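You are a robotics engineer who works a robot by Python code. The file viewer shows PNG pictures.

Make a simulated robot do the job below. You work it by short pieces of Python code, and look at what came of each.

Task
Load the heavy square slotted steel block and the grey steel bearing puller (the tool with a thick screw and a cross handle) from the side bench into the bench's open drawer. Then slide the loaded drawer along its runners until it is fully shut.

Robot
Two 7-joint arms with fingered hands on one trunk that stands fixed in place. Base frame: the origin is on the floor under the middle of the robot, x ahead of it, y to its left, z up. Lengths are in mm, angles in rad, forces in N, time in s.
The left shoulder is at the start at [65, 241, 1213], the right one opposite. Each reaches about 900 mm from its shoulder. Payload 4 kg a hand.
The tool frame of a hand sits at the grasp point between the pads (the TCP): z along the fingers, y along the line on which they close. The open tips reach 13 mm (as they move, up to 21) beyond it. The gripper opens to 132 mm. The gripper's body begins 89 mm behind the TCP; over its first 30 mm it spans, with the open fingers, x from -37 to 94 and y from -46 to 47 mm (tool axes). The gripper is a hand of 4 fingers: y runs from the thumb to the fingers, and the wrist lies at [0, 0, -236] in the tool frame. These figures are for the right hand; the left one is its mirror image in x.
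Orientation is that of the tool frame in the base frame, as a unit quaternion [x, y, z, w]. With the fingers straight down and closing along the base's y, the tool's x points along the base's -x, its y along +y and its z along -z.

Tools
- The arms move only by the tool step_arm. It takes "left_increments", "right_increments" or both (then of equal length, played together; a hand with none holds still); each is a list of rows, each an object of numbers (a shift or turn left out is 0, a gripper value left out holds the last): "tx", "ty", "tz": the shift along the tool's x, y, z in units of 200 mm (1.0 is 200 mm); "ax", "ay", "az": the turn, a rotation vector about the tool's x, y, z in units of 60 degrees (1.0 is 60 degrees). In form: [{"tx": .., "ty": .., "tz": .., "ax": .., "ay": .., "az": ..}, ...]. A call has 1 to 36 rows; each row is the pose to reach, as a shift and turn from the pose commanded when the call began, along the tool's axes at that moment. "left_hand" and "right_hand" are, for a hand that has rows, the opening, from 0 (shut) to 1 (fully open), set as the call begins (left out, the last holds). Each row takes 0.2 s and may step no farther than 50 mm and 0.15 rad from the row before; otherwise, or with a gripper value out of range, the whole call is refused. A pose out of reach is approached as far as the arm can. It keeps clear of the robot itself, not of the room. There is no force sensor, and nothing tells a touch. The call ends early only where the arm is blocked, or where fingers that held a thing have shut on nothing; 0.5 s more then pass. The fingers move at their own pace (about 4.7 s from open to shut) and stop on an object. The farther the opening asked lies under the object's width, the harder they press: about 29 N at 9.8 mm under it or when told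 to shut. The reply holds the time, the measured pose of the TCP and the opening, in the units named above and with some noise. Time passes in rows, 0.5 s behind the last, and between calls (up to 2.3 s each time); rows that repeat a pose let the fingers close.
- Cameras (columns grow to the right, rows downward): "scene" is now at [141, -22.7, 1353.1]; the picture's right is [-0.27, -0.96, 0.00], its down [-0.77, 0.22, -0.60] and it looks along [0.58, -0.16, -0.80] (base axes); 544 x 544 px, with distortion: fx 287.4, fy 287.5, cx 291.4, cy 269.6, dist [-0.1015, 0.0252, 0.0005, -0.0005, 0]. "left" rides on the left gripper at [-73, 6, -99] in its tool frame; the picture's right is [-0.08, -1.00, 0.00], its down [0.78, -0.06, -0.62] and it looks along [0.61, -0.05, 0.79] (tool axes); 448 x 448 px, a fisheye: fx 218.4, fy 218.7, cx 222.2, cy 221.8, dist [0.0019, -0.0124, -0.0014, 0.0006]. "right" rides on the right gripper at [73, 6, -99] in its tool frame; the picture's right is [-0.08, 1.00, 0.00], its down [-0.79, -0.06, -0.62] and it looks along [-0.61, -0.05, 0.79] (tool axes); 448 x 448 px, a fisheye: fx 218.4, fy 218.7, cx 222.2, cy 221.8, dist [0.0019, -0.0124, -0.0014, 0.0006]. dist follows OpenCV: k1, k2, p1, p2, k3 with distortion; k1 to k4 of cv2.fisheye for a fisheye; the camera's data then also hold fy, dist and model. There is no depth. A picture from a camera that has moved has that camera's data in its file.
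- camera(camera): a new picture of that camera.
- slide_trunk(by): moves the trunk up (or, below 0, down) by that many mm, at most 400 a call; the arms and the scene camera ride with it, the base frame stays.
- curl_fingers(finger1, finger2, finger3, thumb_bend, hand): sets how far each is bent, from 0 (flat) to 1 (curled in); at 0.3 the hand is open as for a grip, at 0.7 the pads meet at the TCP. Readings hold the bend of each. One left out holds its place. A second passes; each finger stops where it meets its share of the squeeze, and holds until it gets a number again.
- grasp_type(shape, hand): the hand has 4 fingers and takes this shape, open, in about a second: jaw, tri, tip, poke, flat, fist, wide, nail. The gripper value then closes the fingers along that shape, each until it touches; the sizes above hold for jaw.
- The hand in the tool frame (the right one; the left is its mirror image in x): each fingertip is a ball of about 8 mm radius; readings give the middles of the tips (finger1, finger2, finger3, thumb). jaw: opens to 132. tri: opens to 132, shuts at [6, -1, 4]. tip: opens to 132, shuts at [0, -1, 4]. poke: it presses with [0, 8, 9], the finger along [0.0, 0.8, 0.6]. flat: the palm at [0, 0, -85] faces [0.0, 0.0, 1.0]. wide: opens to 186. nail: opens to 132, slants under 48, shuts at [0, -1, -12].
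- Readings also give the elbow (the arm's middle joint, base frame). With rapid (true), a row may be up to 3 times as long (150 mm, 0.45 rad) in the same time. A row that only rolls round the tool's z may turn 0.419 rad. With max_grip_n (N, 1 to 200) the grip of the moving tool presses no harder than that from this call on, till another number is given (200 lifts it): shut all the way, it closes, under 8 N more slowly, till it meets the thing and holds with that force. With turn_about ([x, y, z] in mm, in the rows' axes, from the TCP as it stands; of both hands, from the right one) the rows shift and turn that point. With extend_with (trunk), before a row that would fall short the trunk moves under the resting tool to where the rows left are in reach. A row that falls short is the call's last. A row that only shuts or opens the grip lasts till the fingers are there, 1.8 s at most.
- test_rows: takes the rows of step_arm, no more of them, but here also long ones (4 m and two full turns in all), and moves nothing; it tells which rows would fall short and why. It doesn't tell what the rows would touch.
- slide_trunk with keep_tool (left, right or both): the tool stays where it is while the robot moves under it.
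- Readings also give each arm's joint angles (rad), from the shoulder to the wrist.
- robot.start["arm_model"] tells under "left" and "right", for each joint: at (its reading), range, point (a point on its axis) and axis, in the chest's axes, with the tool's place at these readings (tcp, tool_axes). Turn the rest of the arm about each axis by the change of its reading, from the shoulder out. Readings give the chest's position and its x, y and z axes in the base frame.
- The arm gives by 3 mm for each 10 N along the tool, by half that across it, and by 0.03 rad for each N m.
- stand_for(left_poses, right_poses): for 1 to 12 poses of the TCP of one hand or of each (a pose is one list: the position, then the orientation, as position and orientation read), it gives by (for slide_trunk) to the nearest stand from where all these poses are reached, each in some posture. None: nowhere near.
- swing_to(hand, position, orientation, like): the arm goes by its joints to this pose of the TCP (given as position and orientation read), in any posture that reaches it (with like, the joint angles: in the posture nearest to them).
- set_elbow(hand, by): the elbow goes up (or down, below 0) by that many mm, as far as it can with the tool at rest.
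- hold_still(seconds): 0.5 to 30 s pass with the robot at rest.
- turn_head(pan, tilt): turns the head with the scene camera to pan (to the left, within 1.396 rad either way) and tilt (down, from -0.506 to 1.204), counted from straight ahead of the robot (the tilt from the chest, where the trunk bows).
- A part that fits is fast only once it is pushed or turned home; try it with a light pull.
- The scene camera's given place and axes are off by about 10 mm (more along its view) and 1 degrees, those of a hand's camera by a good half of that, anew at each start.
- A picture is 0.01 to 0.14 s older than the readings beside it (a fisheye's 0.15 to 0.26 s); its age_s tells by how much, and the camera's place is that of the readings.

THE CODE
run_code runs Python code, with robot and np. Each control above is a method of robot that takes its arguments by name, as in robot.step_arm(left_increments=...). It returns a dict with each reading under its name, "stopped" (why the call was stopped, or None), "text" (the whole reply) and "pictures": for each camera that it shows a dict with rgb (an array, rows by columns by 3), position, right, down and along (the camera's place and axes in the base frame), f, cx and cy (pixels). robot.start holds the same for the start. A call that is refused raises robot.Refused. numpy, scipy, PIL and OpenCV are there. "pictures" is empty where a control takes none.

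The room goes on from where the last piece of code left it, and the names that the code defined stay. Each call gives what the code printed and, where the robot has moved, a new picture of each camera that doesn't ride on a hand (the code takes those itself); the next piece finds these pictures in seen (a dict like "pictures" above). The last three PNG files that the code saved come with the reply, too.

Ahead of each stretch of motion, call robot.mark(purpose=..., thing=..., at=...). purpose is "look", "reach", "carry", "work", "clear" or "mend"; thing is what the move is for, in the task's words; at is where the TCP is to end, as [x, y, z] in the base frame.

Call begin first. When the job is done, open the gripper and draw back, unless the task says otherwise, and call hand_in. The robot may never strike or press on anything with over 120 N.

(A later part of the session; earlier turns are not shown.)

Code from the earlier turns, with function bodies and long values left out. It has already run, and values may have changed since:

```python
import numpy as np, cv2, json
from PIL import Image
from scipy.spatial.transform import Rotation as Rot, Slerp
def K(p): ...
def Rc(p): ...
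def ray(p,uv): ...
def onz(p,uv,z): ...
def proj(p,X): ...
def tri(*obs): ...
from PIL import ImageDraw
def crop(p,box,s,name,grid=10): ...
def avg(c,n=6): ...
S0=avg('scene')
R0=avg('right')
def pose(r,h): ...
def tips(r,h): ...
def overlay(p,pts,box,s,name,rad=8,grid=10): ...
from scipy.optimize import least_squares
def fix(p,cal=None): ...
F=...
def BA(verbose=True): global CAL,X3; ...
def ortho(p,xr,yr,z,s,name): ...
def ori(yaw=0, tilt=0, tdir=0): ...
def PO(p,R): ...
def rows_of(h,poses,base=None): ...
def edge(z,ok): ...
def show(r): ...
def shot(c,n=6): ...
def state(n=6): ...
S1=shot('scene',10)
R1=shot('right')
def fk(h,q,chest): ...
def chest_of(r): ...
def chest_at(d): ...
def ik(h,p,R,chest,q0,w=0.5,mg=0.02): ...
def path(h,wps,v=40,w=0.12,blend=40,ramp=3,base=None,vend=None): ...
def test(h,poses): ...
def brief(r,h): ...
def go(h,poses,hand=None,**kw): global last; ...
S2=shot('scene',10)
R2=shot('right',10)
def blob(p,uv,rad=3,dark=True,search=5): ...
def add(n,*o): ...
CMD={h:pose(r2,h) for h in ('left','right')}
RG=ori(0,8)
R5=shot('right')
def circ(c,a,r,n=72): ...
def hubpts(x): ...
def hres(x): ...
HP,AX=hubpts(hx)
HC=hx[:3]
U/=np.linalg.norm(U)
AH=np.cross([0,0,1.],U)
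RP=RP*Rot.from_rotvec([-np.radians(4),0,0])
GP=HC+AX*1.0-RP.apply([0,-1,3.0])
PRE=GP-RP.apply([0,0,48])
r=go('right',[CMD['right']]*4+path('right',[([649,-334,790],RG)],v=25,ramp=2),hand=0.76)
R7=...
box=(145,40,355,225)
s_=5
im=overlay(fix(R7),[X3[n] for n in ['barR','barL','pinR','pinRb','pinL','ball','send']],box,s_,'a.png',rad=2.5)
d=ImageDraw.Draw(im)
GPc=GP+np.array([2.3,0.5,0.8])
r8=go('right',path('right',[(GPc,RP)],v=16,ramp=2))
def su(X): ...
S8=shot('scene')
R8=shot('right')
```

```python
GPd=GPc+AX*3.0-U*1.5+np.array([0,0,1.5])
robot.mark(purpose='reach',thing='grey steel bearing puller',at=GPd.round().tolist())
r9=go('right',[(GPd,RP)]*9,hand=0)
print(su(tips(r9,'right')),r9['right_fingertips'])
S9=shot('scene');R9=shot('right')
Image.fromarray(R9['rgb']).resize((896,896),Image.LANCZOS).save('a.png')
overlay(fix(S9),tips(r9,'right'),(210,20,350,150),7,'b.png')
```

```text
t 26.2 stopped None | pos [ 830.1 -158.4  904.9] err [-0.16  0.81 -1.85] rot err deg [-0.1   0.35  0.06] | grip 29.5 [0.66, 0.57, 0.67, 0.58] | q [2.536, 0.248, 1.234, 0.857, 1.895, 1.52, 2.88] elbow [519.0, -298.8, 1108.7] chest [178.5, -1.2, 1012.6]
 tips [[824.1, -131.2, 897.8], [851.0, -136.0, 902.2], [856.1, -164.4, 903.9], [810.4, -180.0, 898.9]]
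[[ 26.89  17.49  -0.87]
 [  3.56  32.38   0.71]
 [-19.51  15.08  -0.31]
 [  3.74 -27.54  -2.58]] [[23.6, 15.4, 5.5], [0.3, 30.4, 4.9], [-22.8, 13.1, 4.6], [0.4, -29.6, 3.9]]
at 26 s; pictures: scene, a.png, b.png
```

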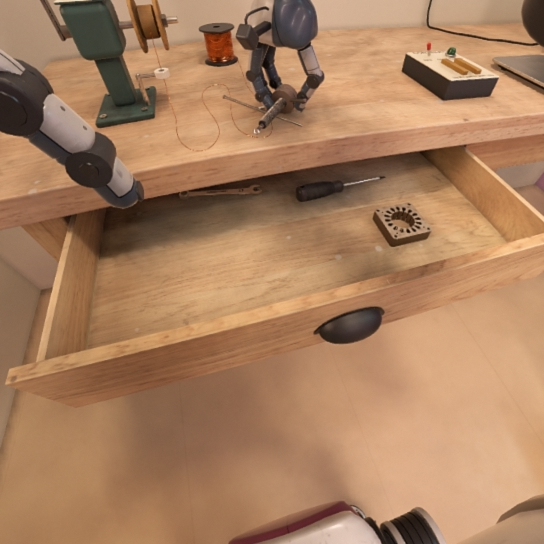

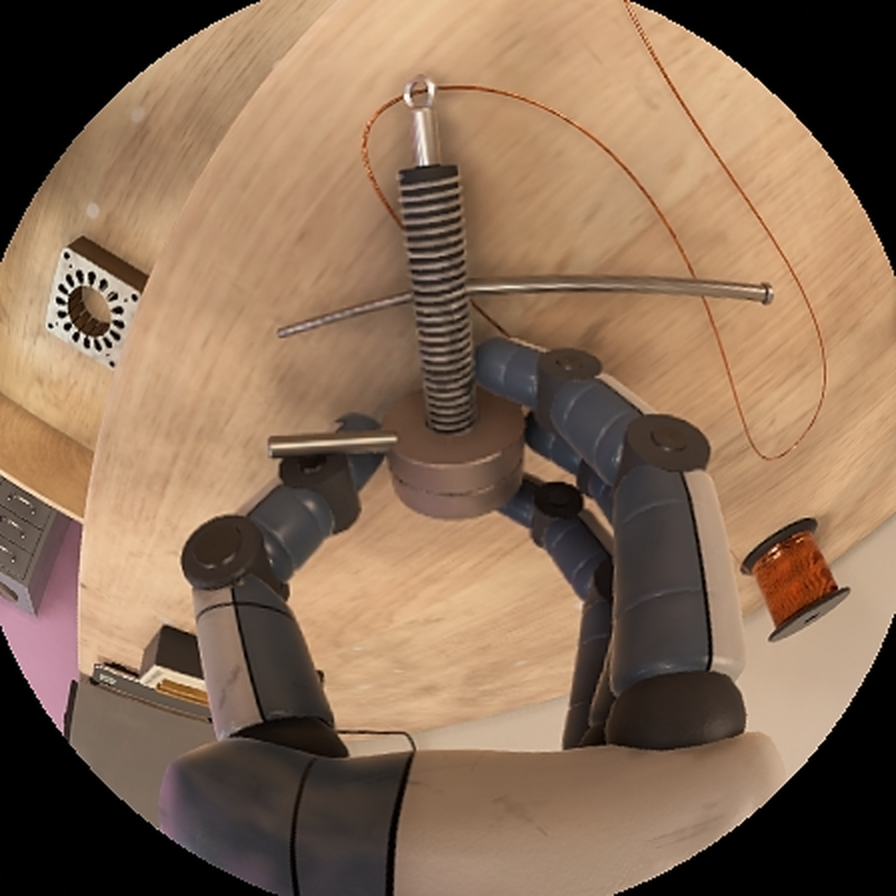

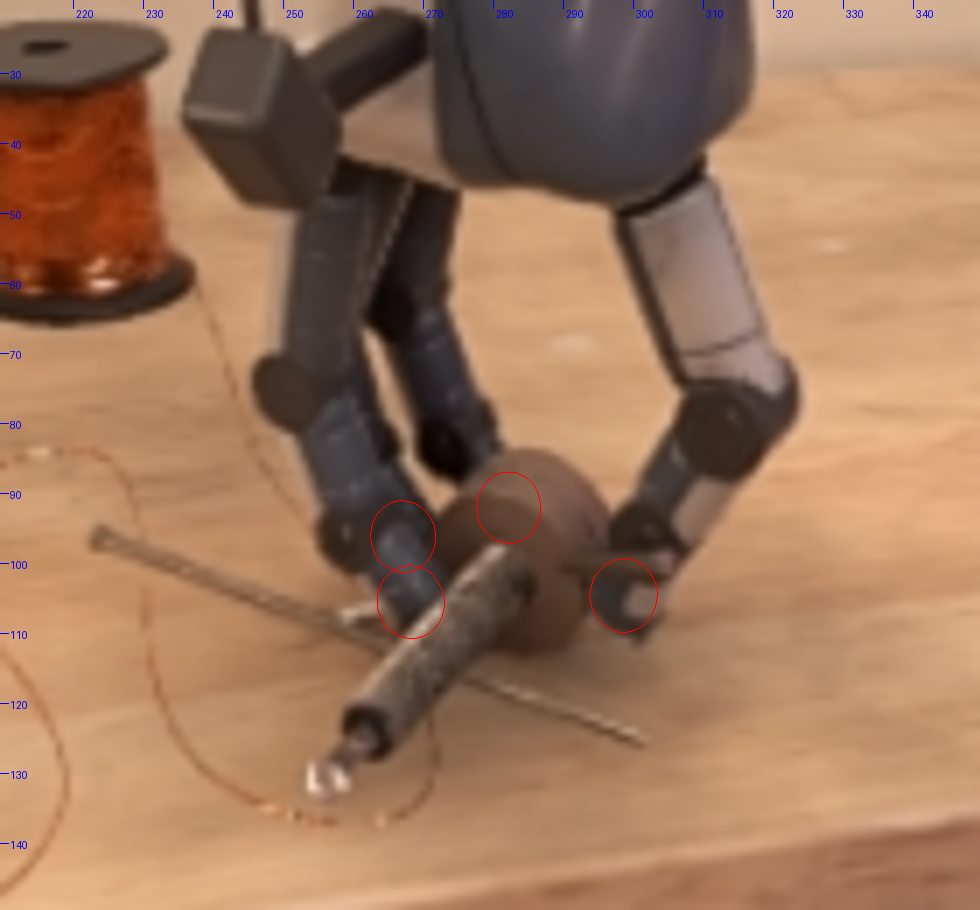

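```python
robot.mark(purpose='carry',thing='grey steel bearing puller',at=[650,-150,746])
r10=go('right',path('right',[(GPd+[-3,0,34],RP)],v=10,ramp=2))
print(r10['right_fingertips'])
S10=shot('scene');R10=shot('right')
Image.fromarray(R10['rgb']).resize((896,896),Image.LANCZOS).save('a.png')
crop(S10,(170,20,350,160),6,'b.png')
```

```text
t 27.9 stopped None | pos [ 829.3 -159.6  939.7] err [ 2.04 -0.39 -1.05] rot err deg [-0.1   0.35  0.06] | grip 5.0 [0.71, 0.66, 0.72, 0.67] | q [2.576, 0.22, 1.248, 0.791, 1.915, 1.585, 2.845] elbow [512.9, -290.4, 1127.9] chest [178.5, -1.2, 1012.6]
 tips [[815.6, -140.7, 932.6], [839.8, -148.8, 935.1], [849.3, -172.9, 938.1], [819.7, -171.1, 934.8]]
[[23.6, 4.1, 4.7], [0.2, 14.7, 5.7], [-23.3, 3.6, 4.6], [-0.3, -15.3, 3.9]]
at 28 s; pictures: scene, a.png, b.png
```

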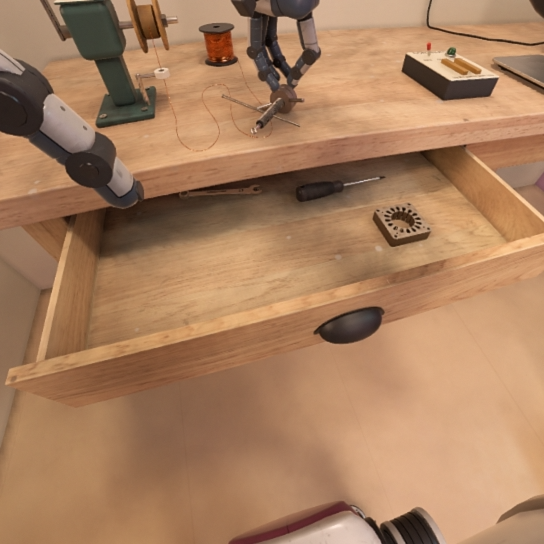

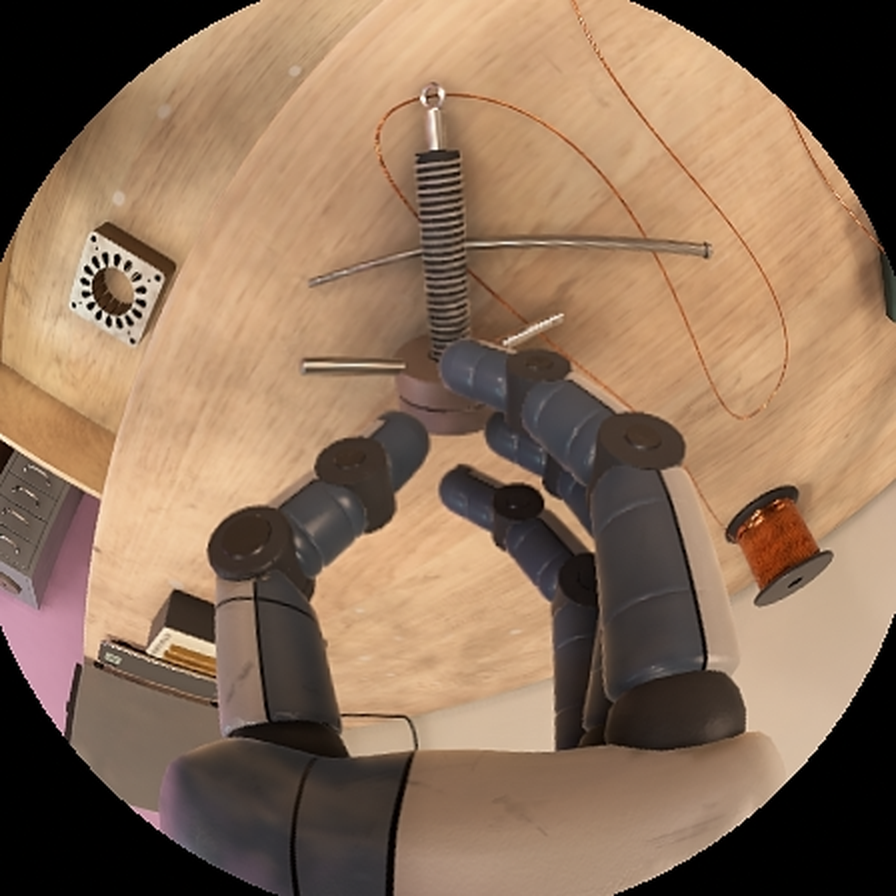

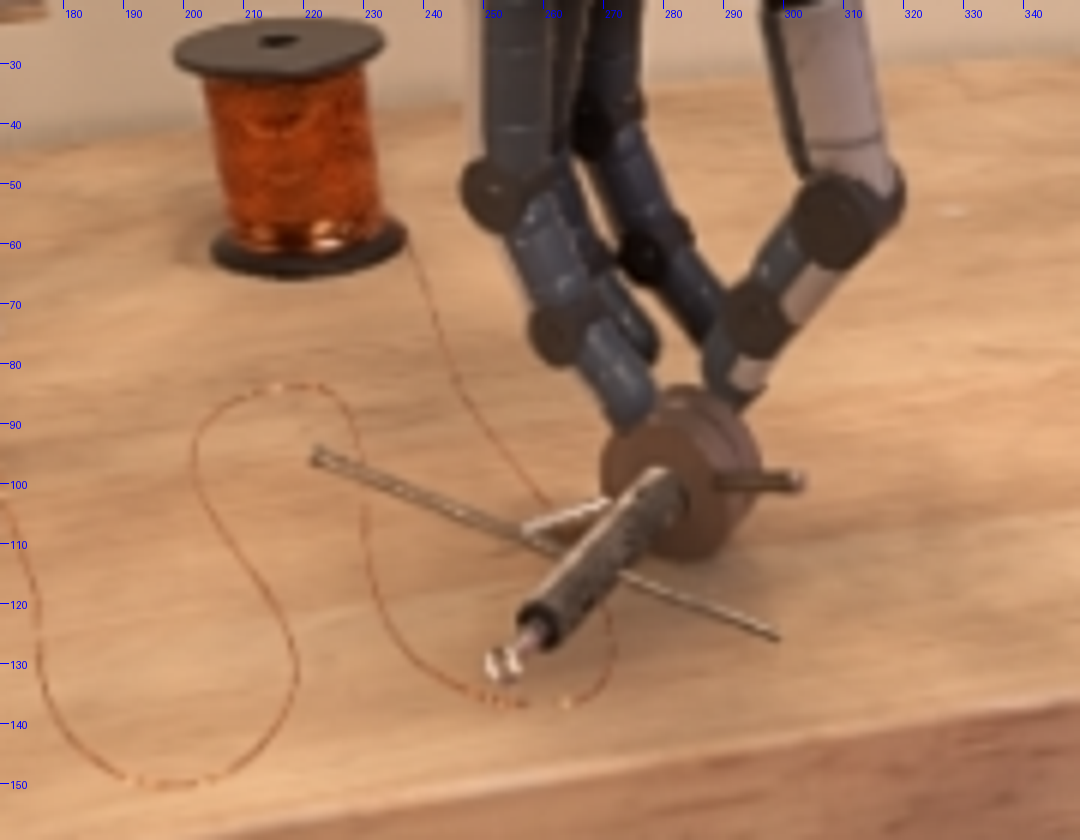

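```python
R10=shot('right');S10=shot('scene')
PN=['barR','barL','pinR','pinL','ball']
M={n:X3[n].copy() for n in PN+['send','pinRb']}
M['pinL']=np.array([855.2,-119.9,882.1]);M['barL']=np.array([849.4,-62.5,913.6])
def fitplanar(p,obs):
    def f(x):
        Rz=Rot.from_euler('z',x[2],degrees=True)
        return np.concatenate([proj(fix(p),HC+Rz.apply(M[n]-HC)+[x[0],x[1],0])[0]-uv for n,uv in obs.items()])
    s=least_squares(f,[0,0,0.]); return s.x,s.fun
print(fitplanar(R8,{'barR':(137.3,161.3),'barL':(383,140),'pinR':(130.5,217.3),'ball':(205.7,40.3)}))
print(fitplanar(R9,{'barR':(139.5,166),'barL':(385.5,146),'pinR':(135,223),'ball':(210,45.5)}))
dx,f_=fitplanar(R10,{'barR':(155,141.5),'barL':(355,125),'pinR':(150.7,183),'pinL':(280.7,158.7),'ball':(215.8,47.5)}); print(dx,f_)
crop(R10,(135,30,365,270),5,'a.png')
```

```text
(array([2.01, 1.23, 0.47]), array([-1.76, -0.07,  3.78,  1.12, -0.97,  3.37, -0.04, -1.56]))
(array([-0.3 ,  2.28,  0.47]), array([ 0.4 , -1.21, -0.08,  0.11,  0.07,  0.55, -0.35,  0.28]))
[-0.05  2.31 -0.8 ] [ 0.04 -1.14 -0.8  -0.    0.62 -0.1  -0.01 -0.58 -0.13  1.08]
at 28 s; pictures: a.png
```

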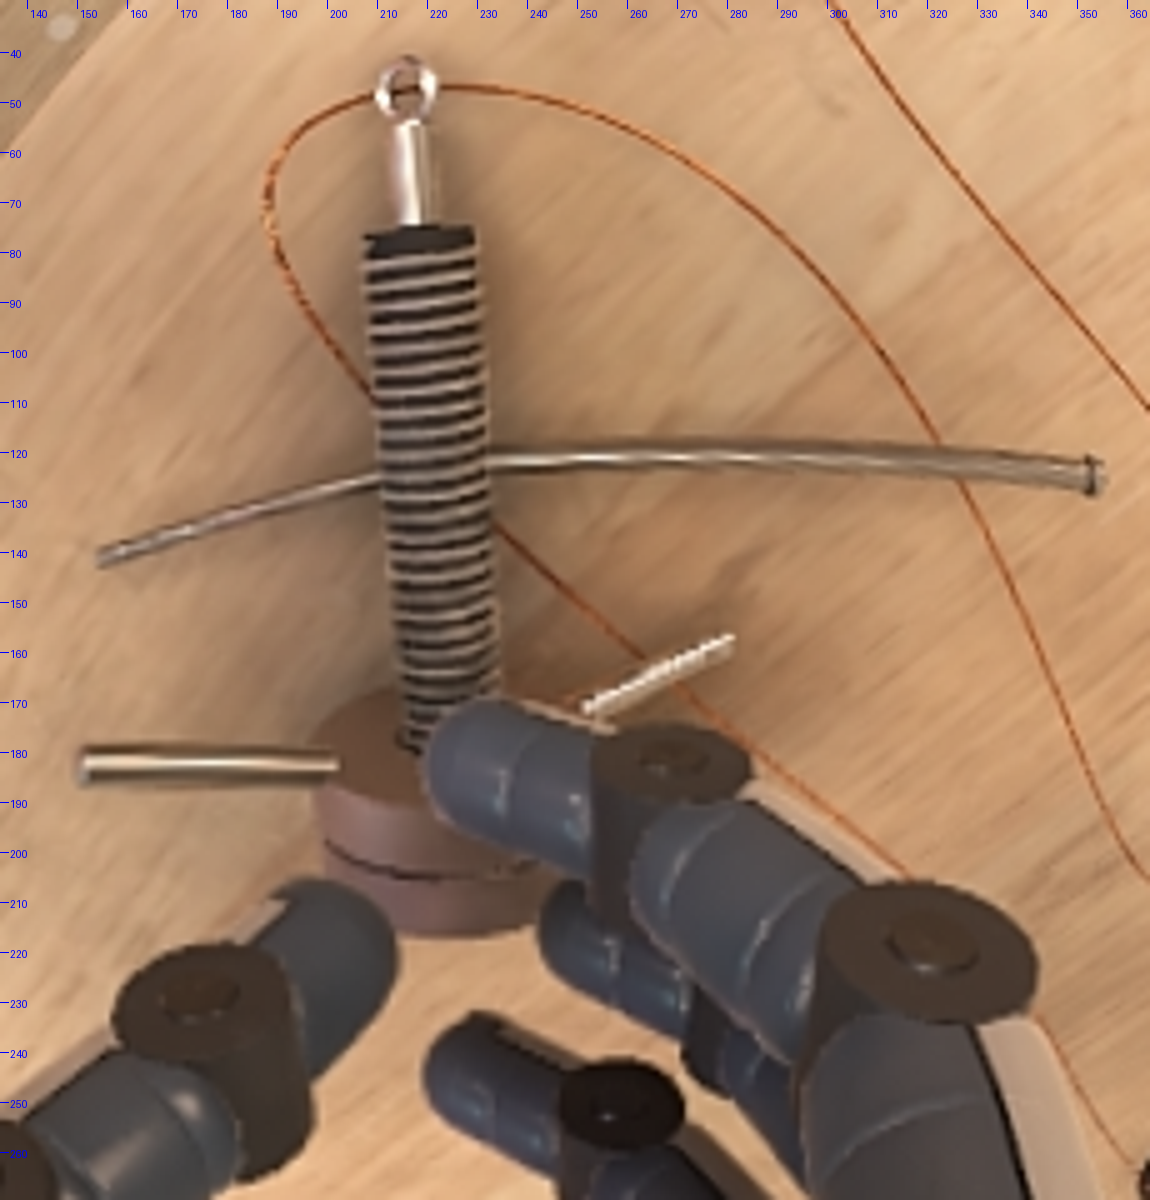

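```python
GPe=GPd+np.array([0.3,0.3,-1.5])
robot.mark(purpose='mend',thing='grey steel bearing puller',at=GPe.round().tolist())
r=go('right',[CMD['right']]*7+path('right',[(GPe,RP)],v=12,ramp=2),hand=0.45)
print(su(tips(r,'right')),r['right_fingertips'])
R11=shot('right');S11=shot('scene')
Image.fromarray(R11['rgb']).resize((896,896),Image.LANCZOS).save('a.png')
crop(S11,(210,20,350,150),7,'b.png')
```

```text
t 31.2 stopped None | pos [ 831.  -158.9  903.4] err [ 0.44  0.01 -1.85] rot err deg [0.06 0.41 0.15] | grip 58.1 [0.52, 0.52, 0.52, 0.52] | q [2.532, 0.243, 1.232, 0.852, 1.895, 1.518, 2.88] elbow [519.7, -293.9, 1109.3] chest [178.5, -1.2, 1012.6]
 tips [[839.5, -115.7, 898.3], [857.4, -131.6, 901.4], [873.3, -147.5, 903.5], [805.4, -188.3, 896.5]]
[[ 26.18  39.38  -0.51]
 [  1.98  39.89  -0.28]
 [-20.52  39.15  -0.84]
 [  2.02 -36.96  -5.18]] [[23.8, 37.1, 5.0], [-0.4, 37.7, 4.7], [-22.9, 37.0, 5.1], [-0.6, -39.3, 4.3]]
at 31 s; pictures: scene, a.png, b.png
```

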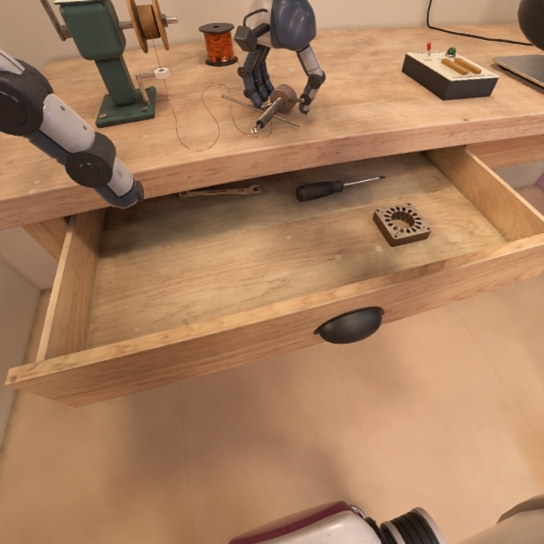

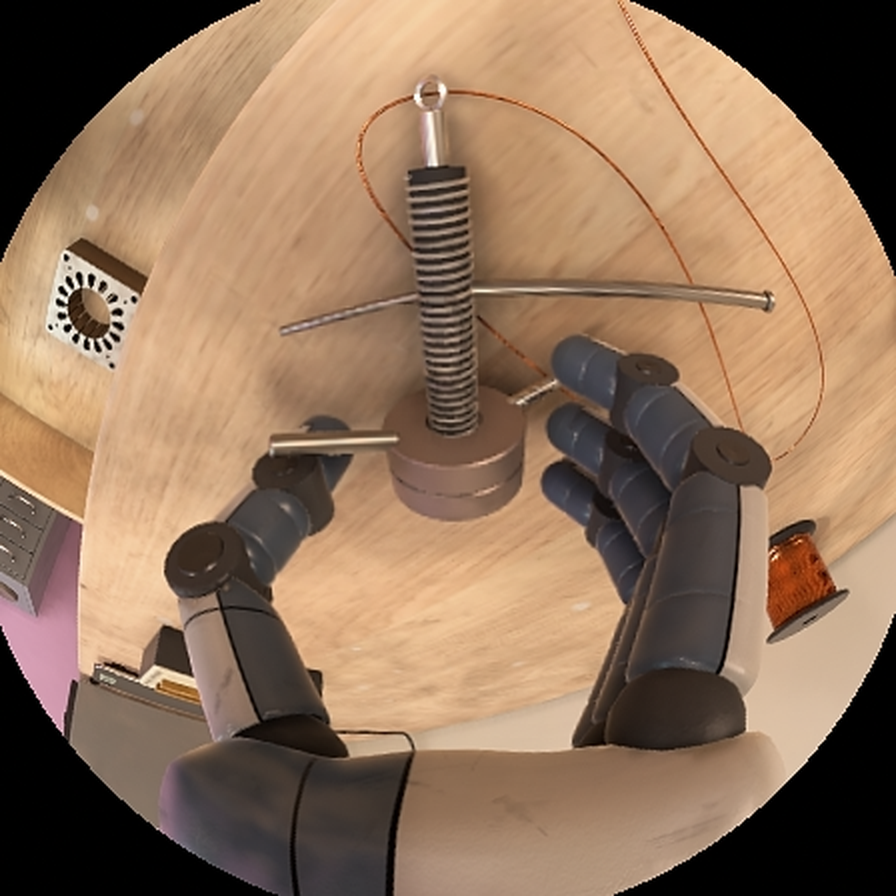

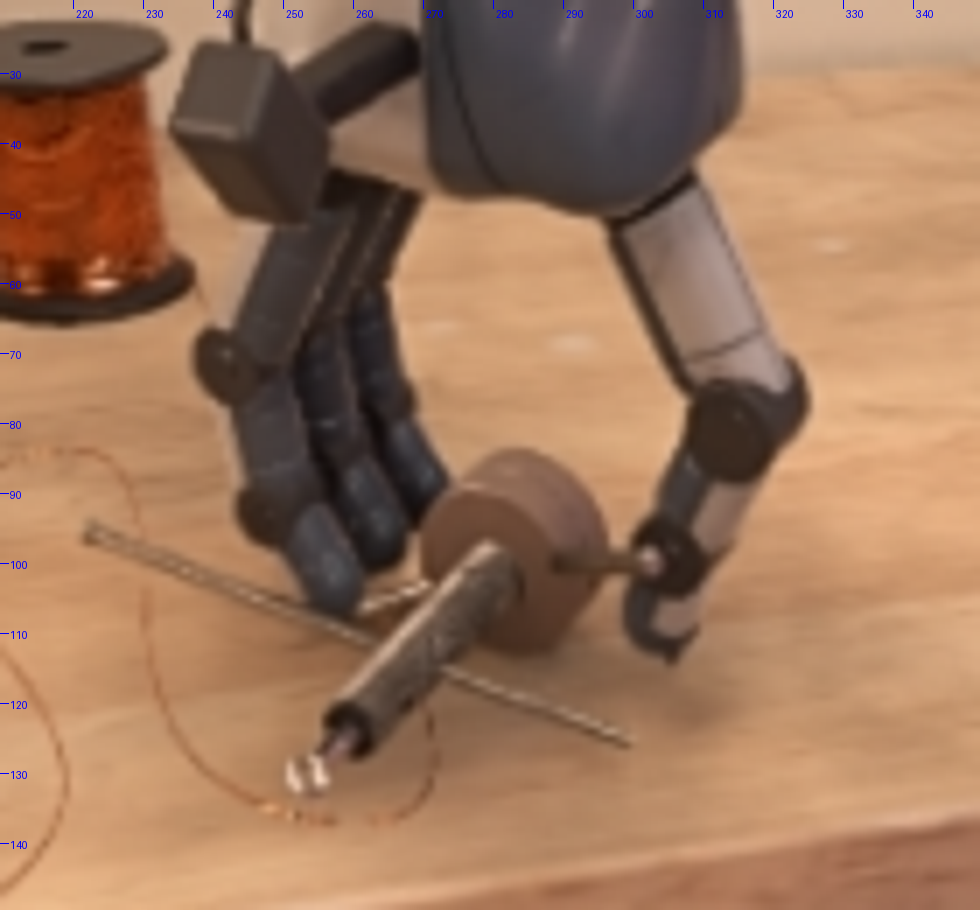

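```python
r12=go('right',[CMD['right']]*16,hand=0)
print(su(tips(r12,'right')),r12['right_fingertips'])
R12=shot('right');S12=shot('scene')
Image.fromarray(R12['rgb']).resize((896,896),Image.LANCZOS).save('a.png')
crop(S12,(210,20,350,150),7,'b.png')
```

```text
t 37.0 stopped None | pos [ 831.2 -158.9  903.3] err [ 0.64  0.01 -1.95] rot err deg [-0.14  0.24  0.05] | grip 23.6 [0.66, 0.57, 0.77, 0.61] | q [2.532, 0.243, 1.232, 0.853, 1.895, 1.517, 2.88] elbow [519.7, -293.9, 1109.3] chest [178.6, -1.2, 1012.6]
 tips [[824.9, -132.0, 895.7], [850.9, -137.6, 899.2], [843.1, -180.1, 907.0], [815.7, -175.8, 898.4]]
[[ 26.03  17.51  -3.06]
 [  2.91  31.16  -2.31]
 [-21.05  -5.33   2.63]
 [  2.78 -20.82  -3.16]] [[23.7, 15.0, 5.9], [0.6, 28.7, 6.1], [-23.4, -7.3, -1.5], [0.4, -23.2, 3.2]]
at 37 s; pictures: scene, a.png, b.png
```

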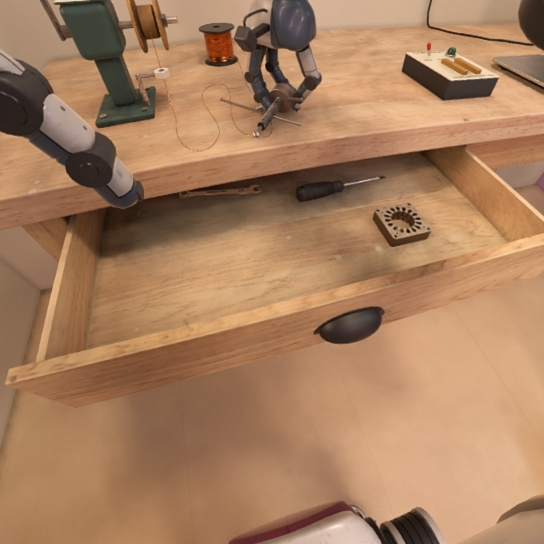

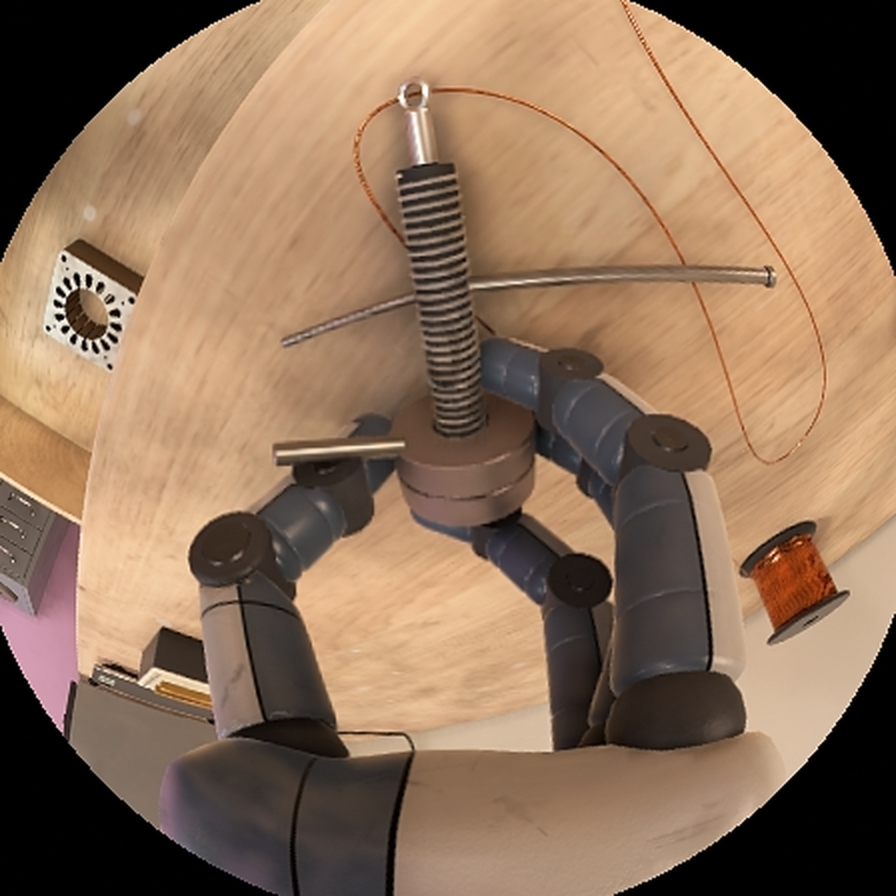

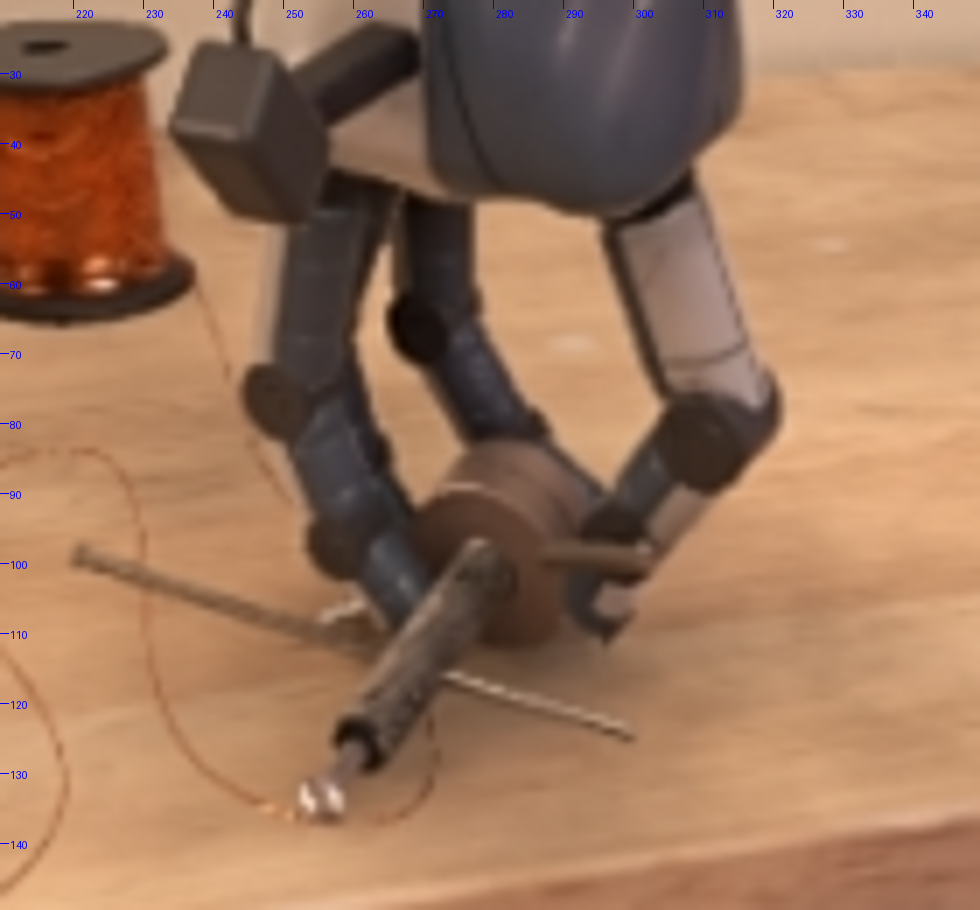

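```python
robot.mark(purpose='carry',thing='grey steel bearing puller',at=[650,-150,746])
r13=go('right',path('right',[(GPe+[-4,0,36],RP)],v=9,ramp=2))
print(r13['right_fingertips'])
S13=shot('scene');R13=shot('right')
Image.fromarray(R13['rgb']).resize((896,896),Image.LANCZOS).save('a.png')
crop(S13,(170,20,350,160),6,'b.png')
```

```text
t 38.7 stopped None | pos [ 827.2 -157.6  939.2] err [ 0.64  1.31 -2.05] rot err deg [-0.14  0.24  0.05] | grip 23.6 [0.66, 0.57, 0.77, 0.61] | q [2.578, 0.223, 1.246, 0.805, 1.915, 1.581, 2.854] elbow [512.6, -289.4, 1127.2] chest [178.3, 0.3, 1012.4]
 tips [[820.0, -132.1, 932.4], [846.9, -136.3, 935.1], [839.1, -178.8, 942.9], [812.2, -176.1, 934.2]]
[[23.3, 13.4, 5.1], [0.6, 28.7, 6.1], [-23.4, -7.3, -1.5], [-1.1, -24.1, 3.4]]
at 39 s; pictures: scene, a.png, b.png
```

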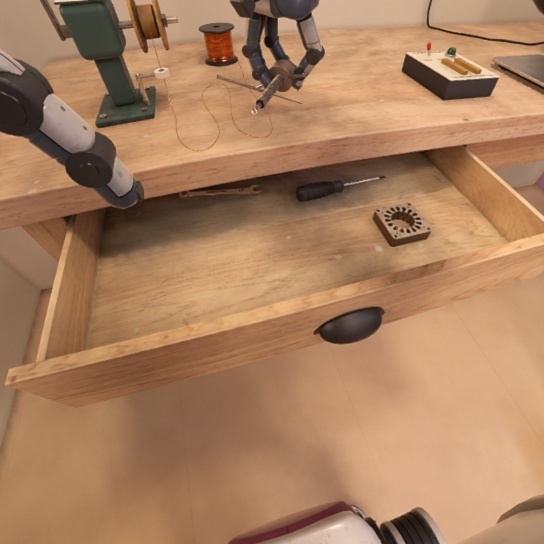

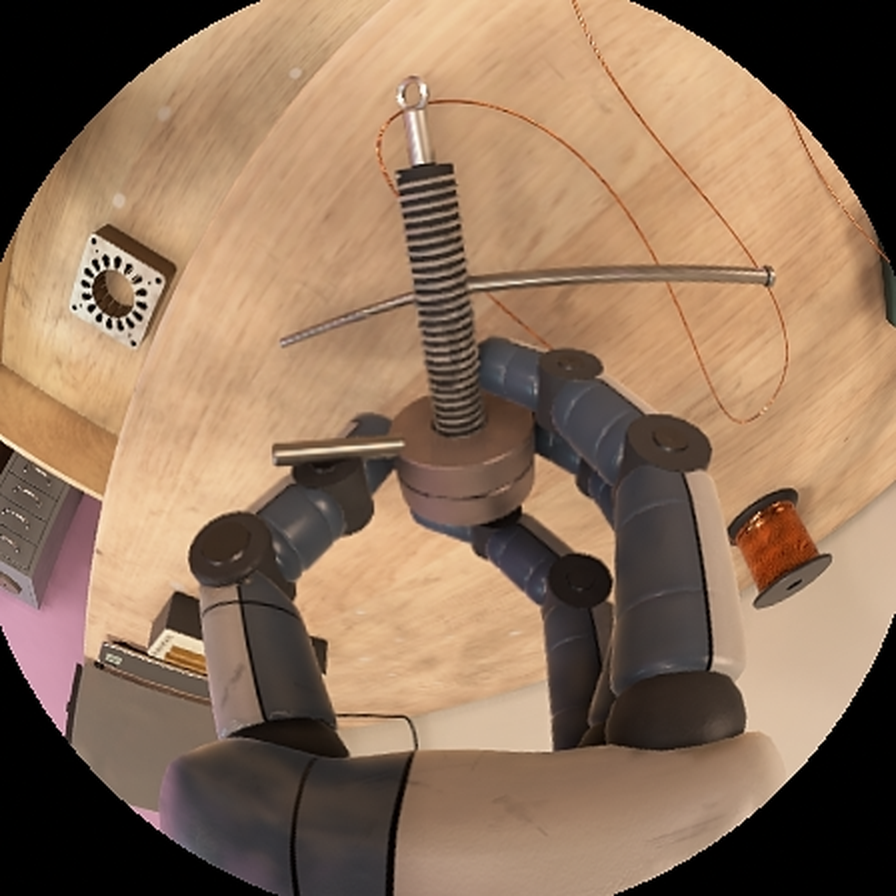

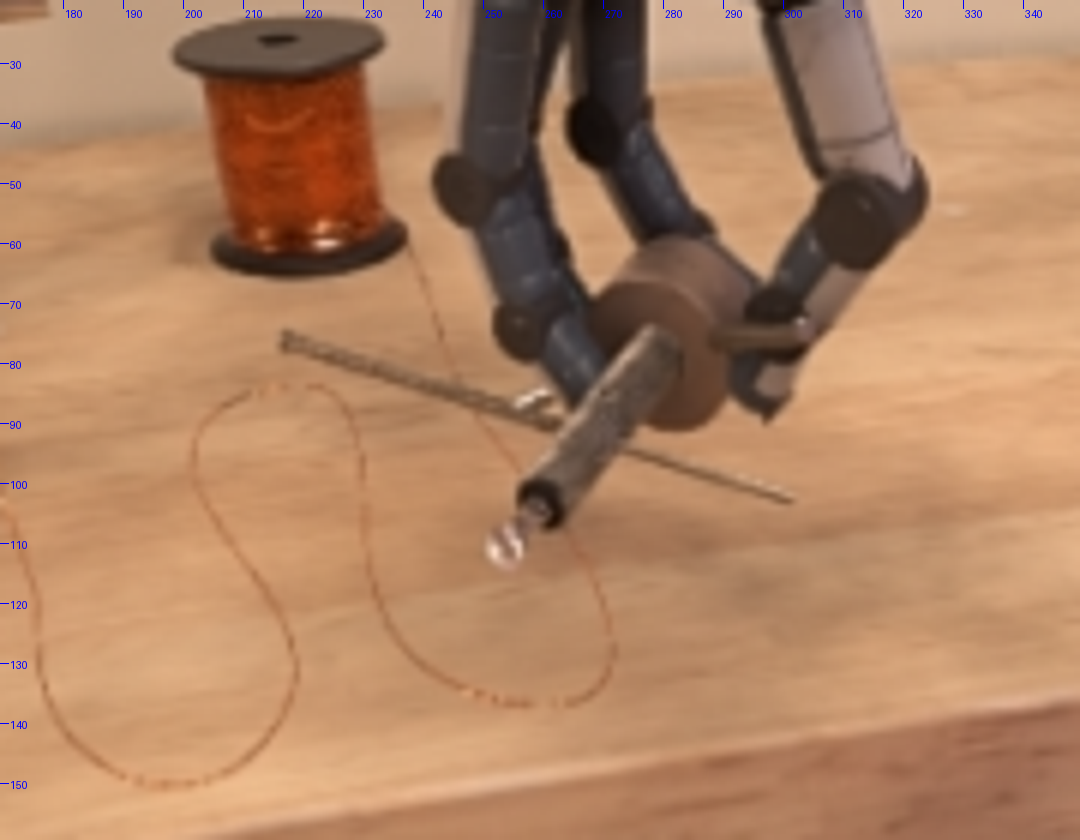

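```python
RD=Rot.from_euler('z',43+12,degrees=True)*RP
PD=np.array([652,-160,GPe[2]-160.5])
pp=path('right',[([652,-160,944],RD),(PD,RD)],v=28,w=0.11,ramp=4); print(len(pp),[p.round().tolist() for p,_ in pp])
t=test('right',pp); print(t)
if t.startswith('every'):
    robot.mark(purpose='carry',thing='grey steel bearing puller',at=PD.round().tolist())
    r14=go('right',pp); print(r14['right_fingertips'])
    S14=shot('scene');R14=shot('right')
    Image.fromarray(R14['rgb']).resize((896,896),Image.LANCZOS).save('a.png')
    crop(S14,(230,170,450,330),5,'b.png')
```

```text
20 [[824.0, -159.0, 941.0], [816.0, -159.0, 941.0], [804.0, -159.0, 942.0], [787.0, -159.0, 942.0], [767.0, -159.0, 942.0], [747.0, -159.0, 942.0], [728.0, -160.0, 943.0], [708.0, -160.0, 943.0], [688.0, -160.0, 943.0], [672.0, -160.0, 938.0], [661.0, -160.0, 926.0], [654.0, -160.0, 908.0], [652.0, -160.0, 883.0], [652.0, -160.0, 855.0], [652.0, -160.0, 828.0], [652.0, -160.0, 800.0], [652.0, -160.0, 776.0], [652.0, -160.0, 759.0], [652.0, -160.0, 749.0], [652.0, -160.0, 745.0]]
every row is in reach
right fingertips at the last pose, as now bent (base frame): [[626.0, -150.0, 737.0], [646.0, -130.0, 740.0], [675.0, -161.0, 748.0], [657.0, -182.0, 739.0]]
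t 43.0 stopped None | pos [ 651.1 -157.3  743.7] err [-0.9   2.7  -1.05] rot err deg [-0.46  0.07  0.08] | grip 22.5 [0.67, 0.57, 0.77, 0.61] | q [2.395, 0.721, 1.22, 1.885, 1.614, 1.194, 2.496] elbow [463.9, -444.9, 1052.7] chest [178.2, -0.3, 1013.3]
 tips [[626.1, -148.5, 736.9], [645.2, -128.6, 740.6], [675.2, -159.8, 747.4], [657.7, -180.2, 738.6]]
[[23.3, 13.4, 5.1], [0.2, 29.0, 5.4], [-23.4, -7.3, -1.5], [-1.1, -24.1, 3.4]]
at 43 s; pictures: scene, a.png, b.png
```

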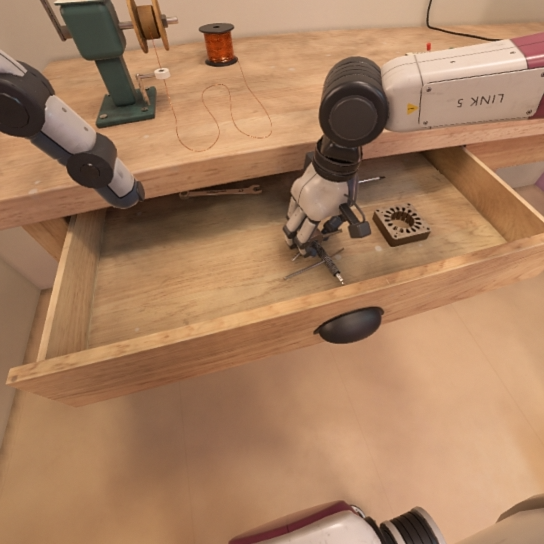

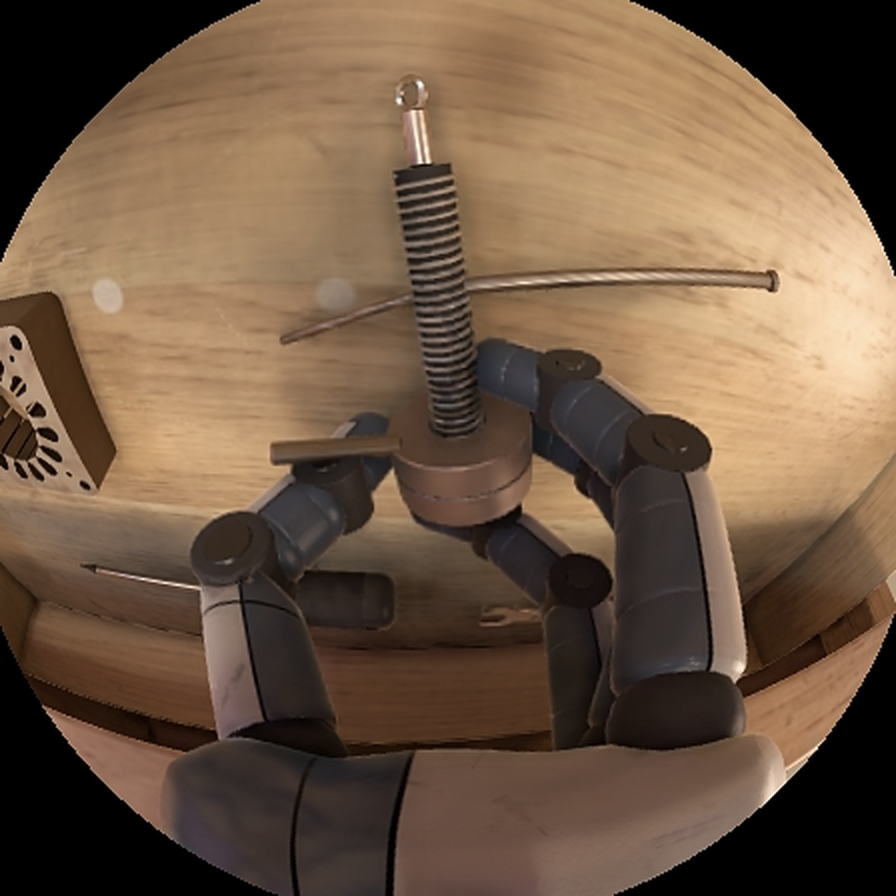

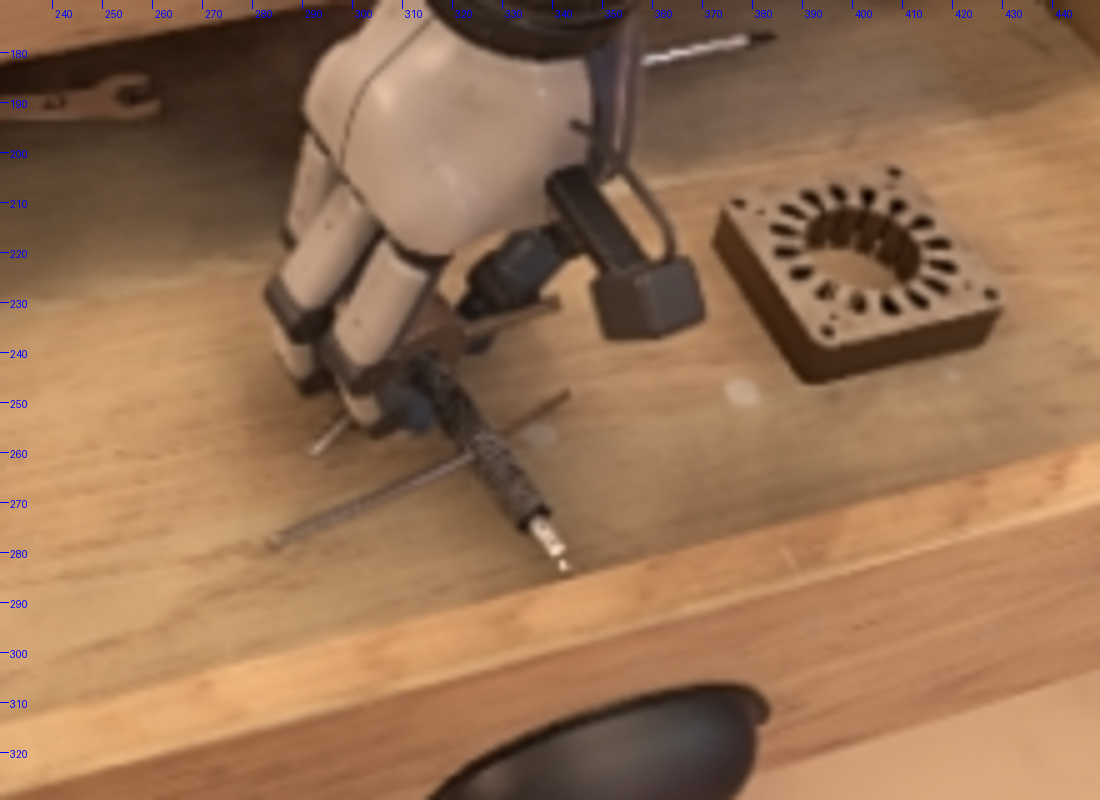

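```python
crop(S0,(380,145,544,215),7,'a.png',10)
crop(R1,(10,260,210,345),6,'b.png',10)
crop(R0,(10,205,210,260),6,'c.png',10)
```

```text
at 43 s; pictures: a.png, b.png, c.png
```

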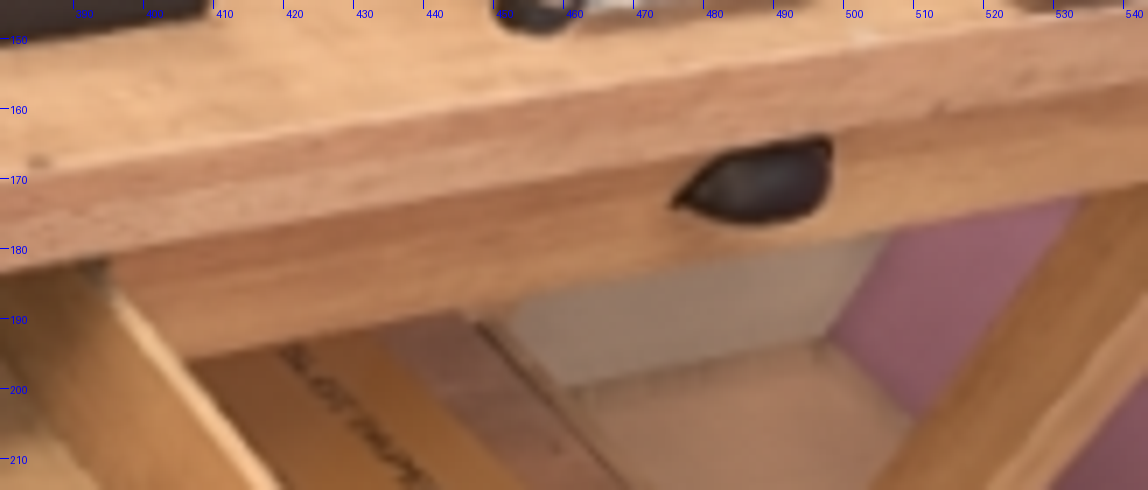

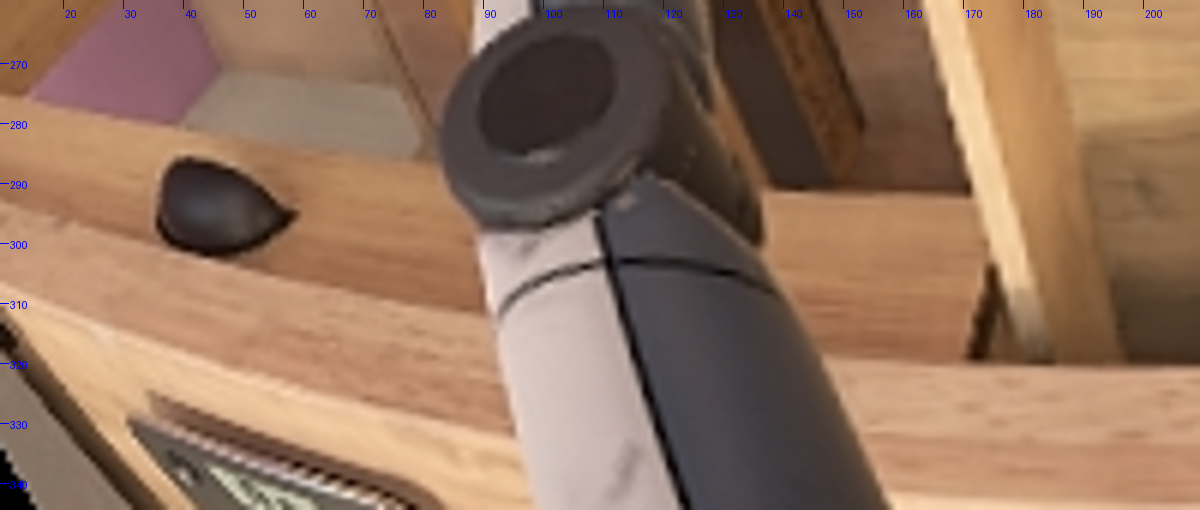

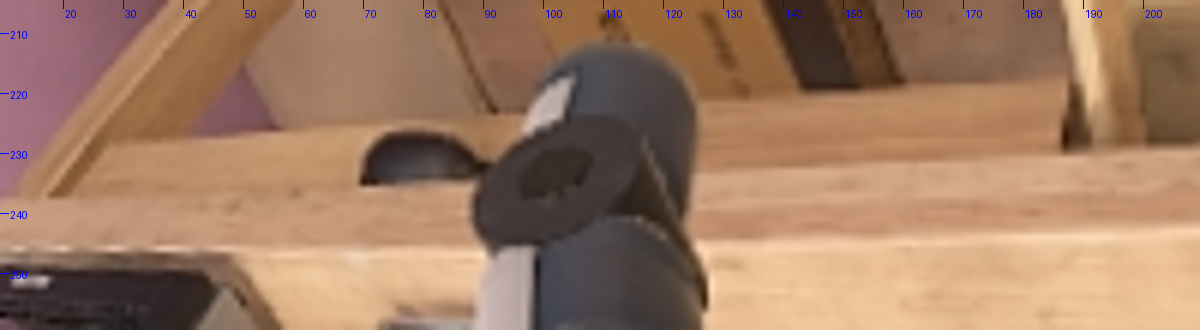

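```python
def onx(p,uv,x):
    o,d=ray(p,uv); return o+d*(x-o[0])/d[0]
print('nb handle',tri((fix(S0),(475.2,173.8)),(fix(R1),(59,295))))
print({n:X3[n] for n in ['fr','fl','fr2','hl','hr','tc']})
print('open front bottom',onx(fix(S0),(142,344),485),onx(fix(S0),(434,268),484),onx(fix(S2),(78,406),485))
for z in (700,705,710):
    print(z,[onz(fix(p),uv,z)[:2] for p,uv in [(S0,(410,195.2)),(S0,(445,188.7)),(S0,(520,175)),(R1,(150,291.6)),(R1,(170,292.3)),(R1,(60,283.3)),(R0,(150,219.3)),(R0,(185,217.5))]])
print('top edge',[onz(fix(p),uv,879.5)[:2] for p,uv in [(R2,(250,114.5)),(R5,(240,56)),(S0,(410,166))]], 'slab bottom',onx(fix(R1),(200,320.3),722),onx(fix(S0),(420,176),722))
print('handle',[onx(fix(S2),uv,484) for uv in [(345,310),(314,332),(383,311)]], onz(fix(R0),(338,108.3),755),onz(fix(R1),(389,140),755))
for yaw in (0,-90,90):
  for th in (45,60,75):
    Rr=ori(yaw,th,0)
    print(yaw,th,[robot.stand_for(right_poses=[PO([440,y,775],Rr),PO([725,y,775],Rr),PO([440,y,880],Rr)])['by'] for y in (-152,-250)])
```

```text
nb handle (array([ 729.7, -826.7,  800. ]), [0.1, 0.1])
{'fr': array([ 483.45, -539.67,  823.85]), 'fl': array([484.83, 236.09, 823.87]), 'fr2': array([ 500.37, -540.19,  823.78]), 'hl': array([ 482.04, -100.21,  755.57]), 'hr': array([ 480.81, -204.37,  755.44]), 'tc': array([726.18, 346.9 , 880.62])}
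open front bottom [485.   238.18 708.84] [ 484.   -539.35  710.06] [485.   235.52 703.07]
700 [array([ 788.69, -647.19]), array([ 787.91, -795.44]), array([  786.52, -1162.29]), array([ 792.15, -633.1 ]), array([ 792.8 , -582.11]), array([ 789.64, -939.41]), array([ 785.7 , -688.22]), array([ 787.15, -571.55])]
705 [array([ 783.7 , -642.33]), array([ 782.92, -789.42]), array([  781.54, -1153.39]), array([ 787.17, -630.25]), array([ 787.81, -579.97]), array([ 784.69, -932.27]), array([ 781.96, -685.8 ]), array([ 783.4 , -570.23])]
710 [array([ 778.7 , -637.48]), array([ 777.92, -783.4 ]), array([  776.56, -1144.48]), array([ 782.19, -627.39]), array([ 782.82, -577.83]), array([ 779.75, -925.13]), array([ 778.22, -683.38]), array([ 779.65, -568.9 ])]
top edge [array([ 728.35, -313.01]), array([ 727.64, -298.99]), array([ 721.43, -541.25])] slab bottom [ 722.   -487.92  836.95] [ 722.   -591.42  836.84]
handle [array([ 484.  , -142.05,  789.83]), array([ 484.  , -103.39,  747.53]), array([ 484.  , -207.  ,  751.55])] [ 453.77 -165.15  755.  ] [ 453.64 -160.    755.  ]
0 45 [200.0, 200.0]
0 60 [200.0, 200.0]
0 75 [200.0, 200.0]
-90 45 [200.0, 200.0]
-90 60 [200.0, 200.0]
-90 75 [200.0, 200.0]
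90 45 [200.0, 200.0]
90 60 [200.0, 200.0]
90 75 [200.0, 200.0]
at 43 s; pictures: scene
```

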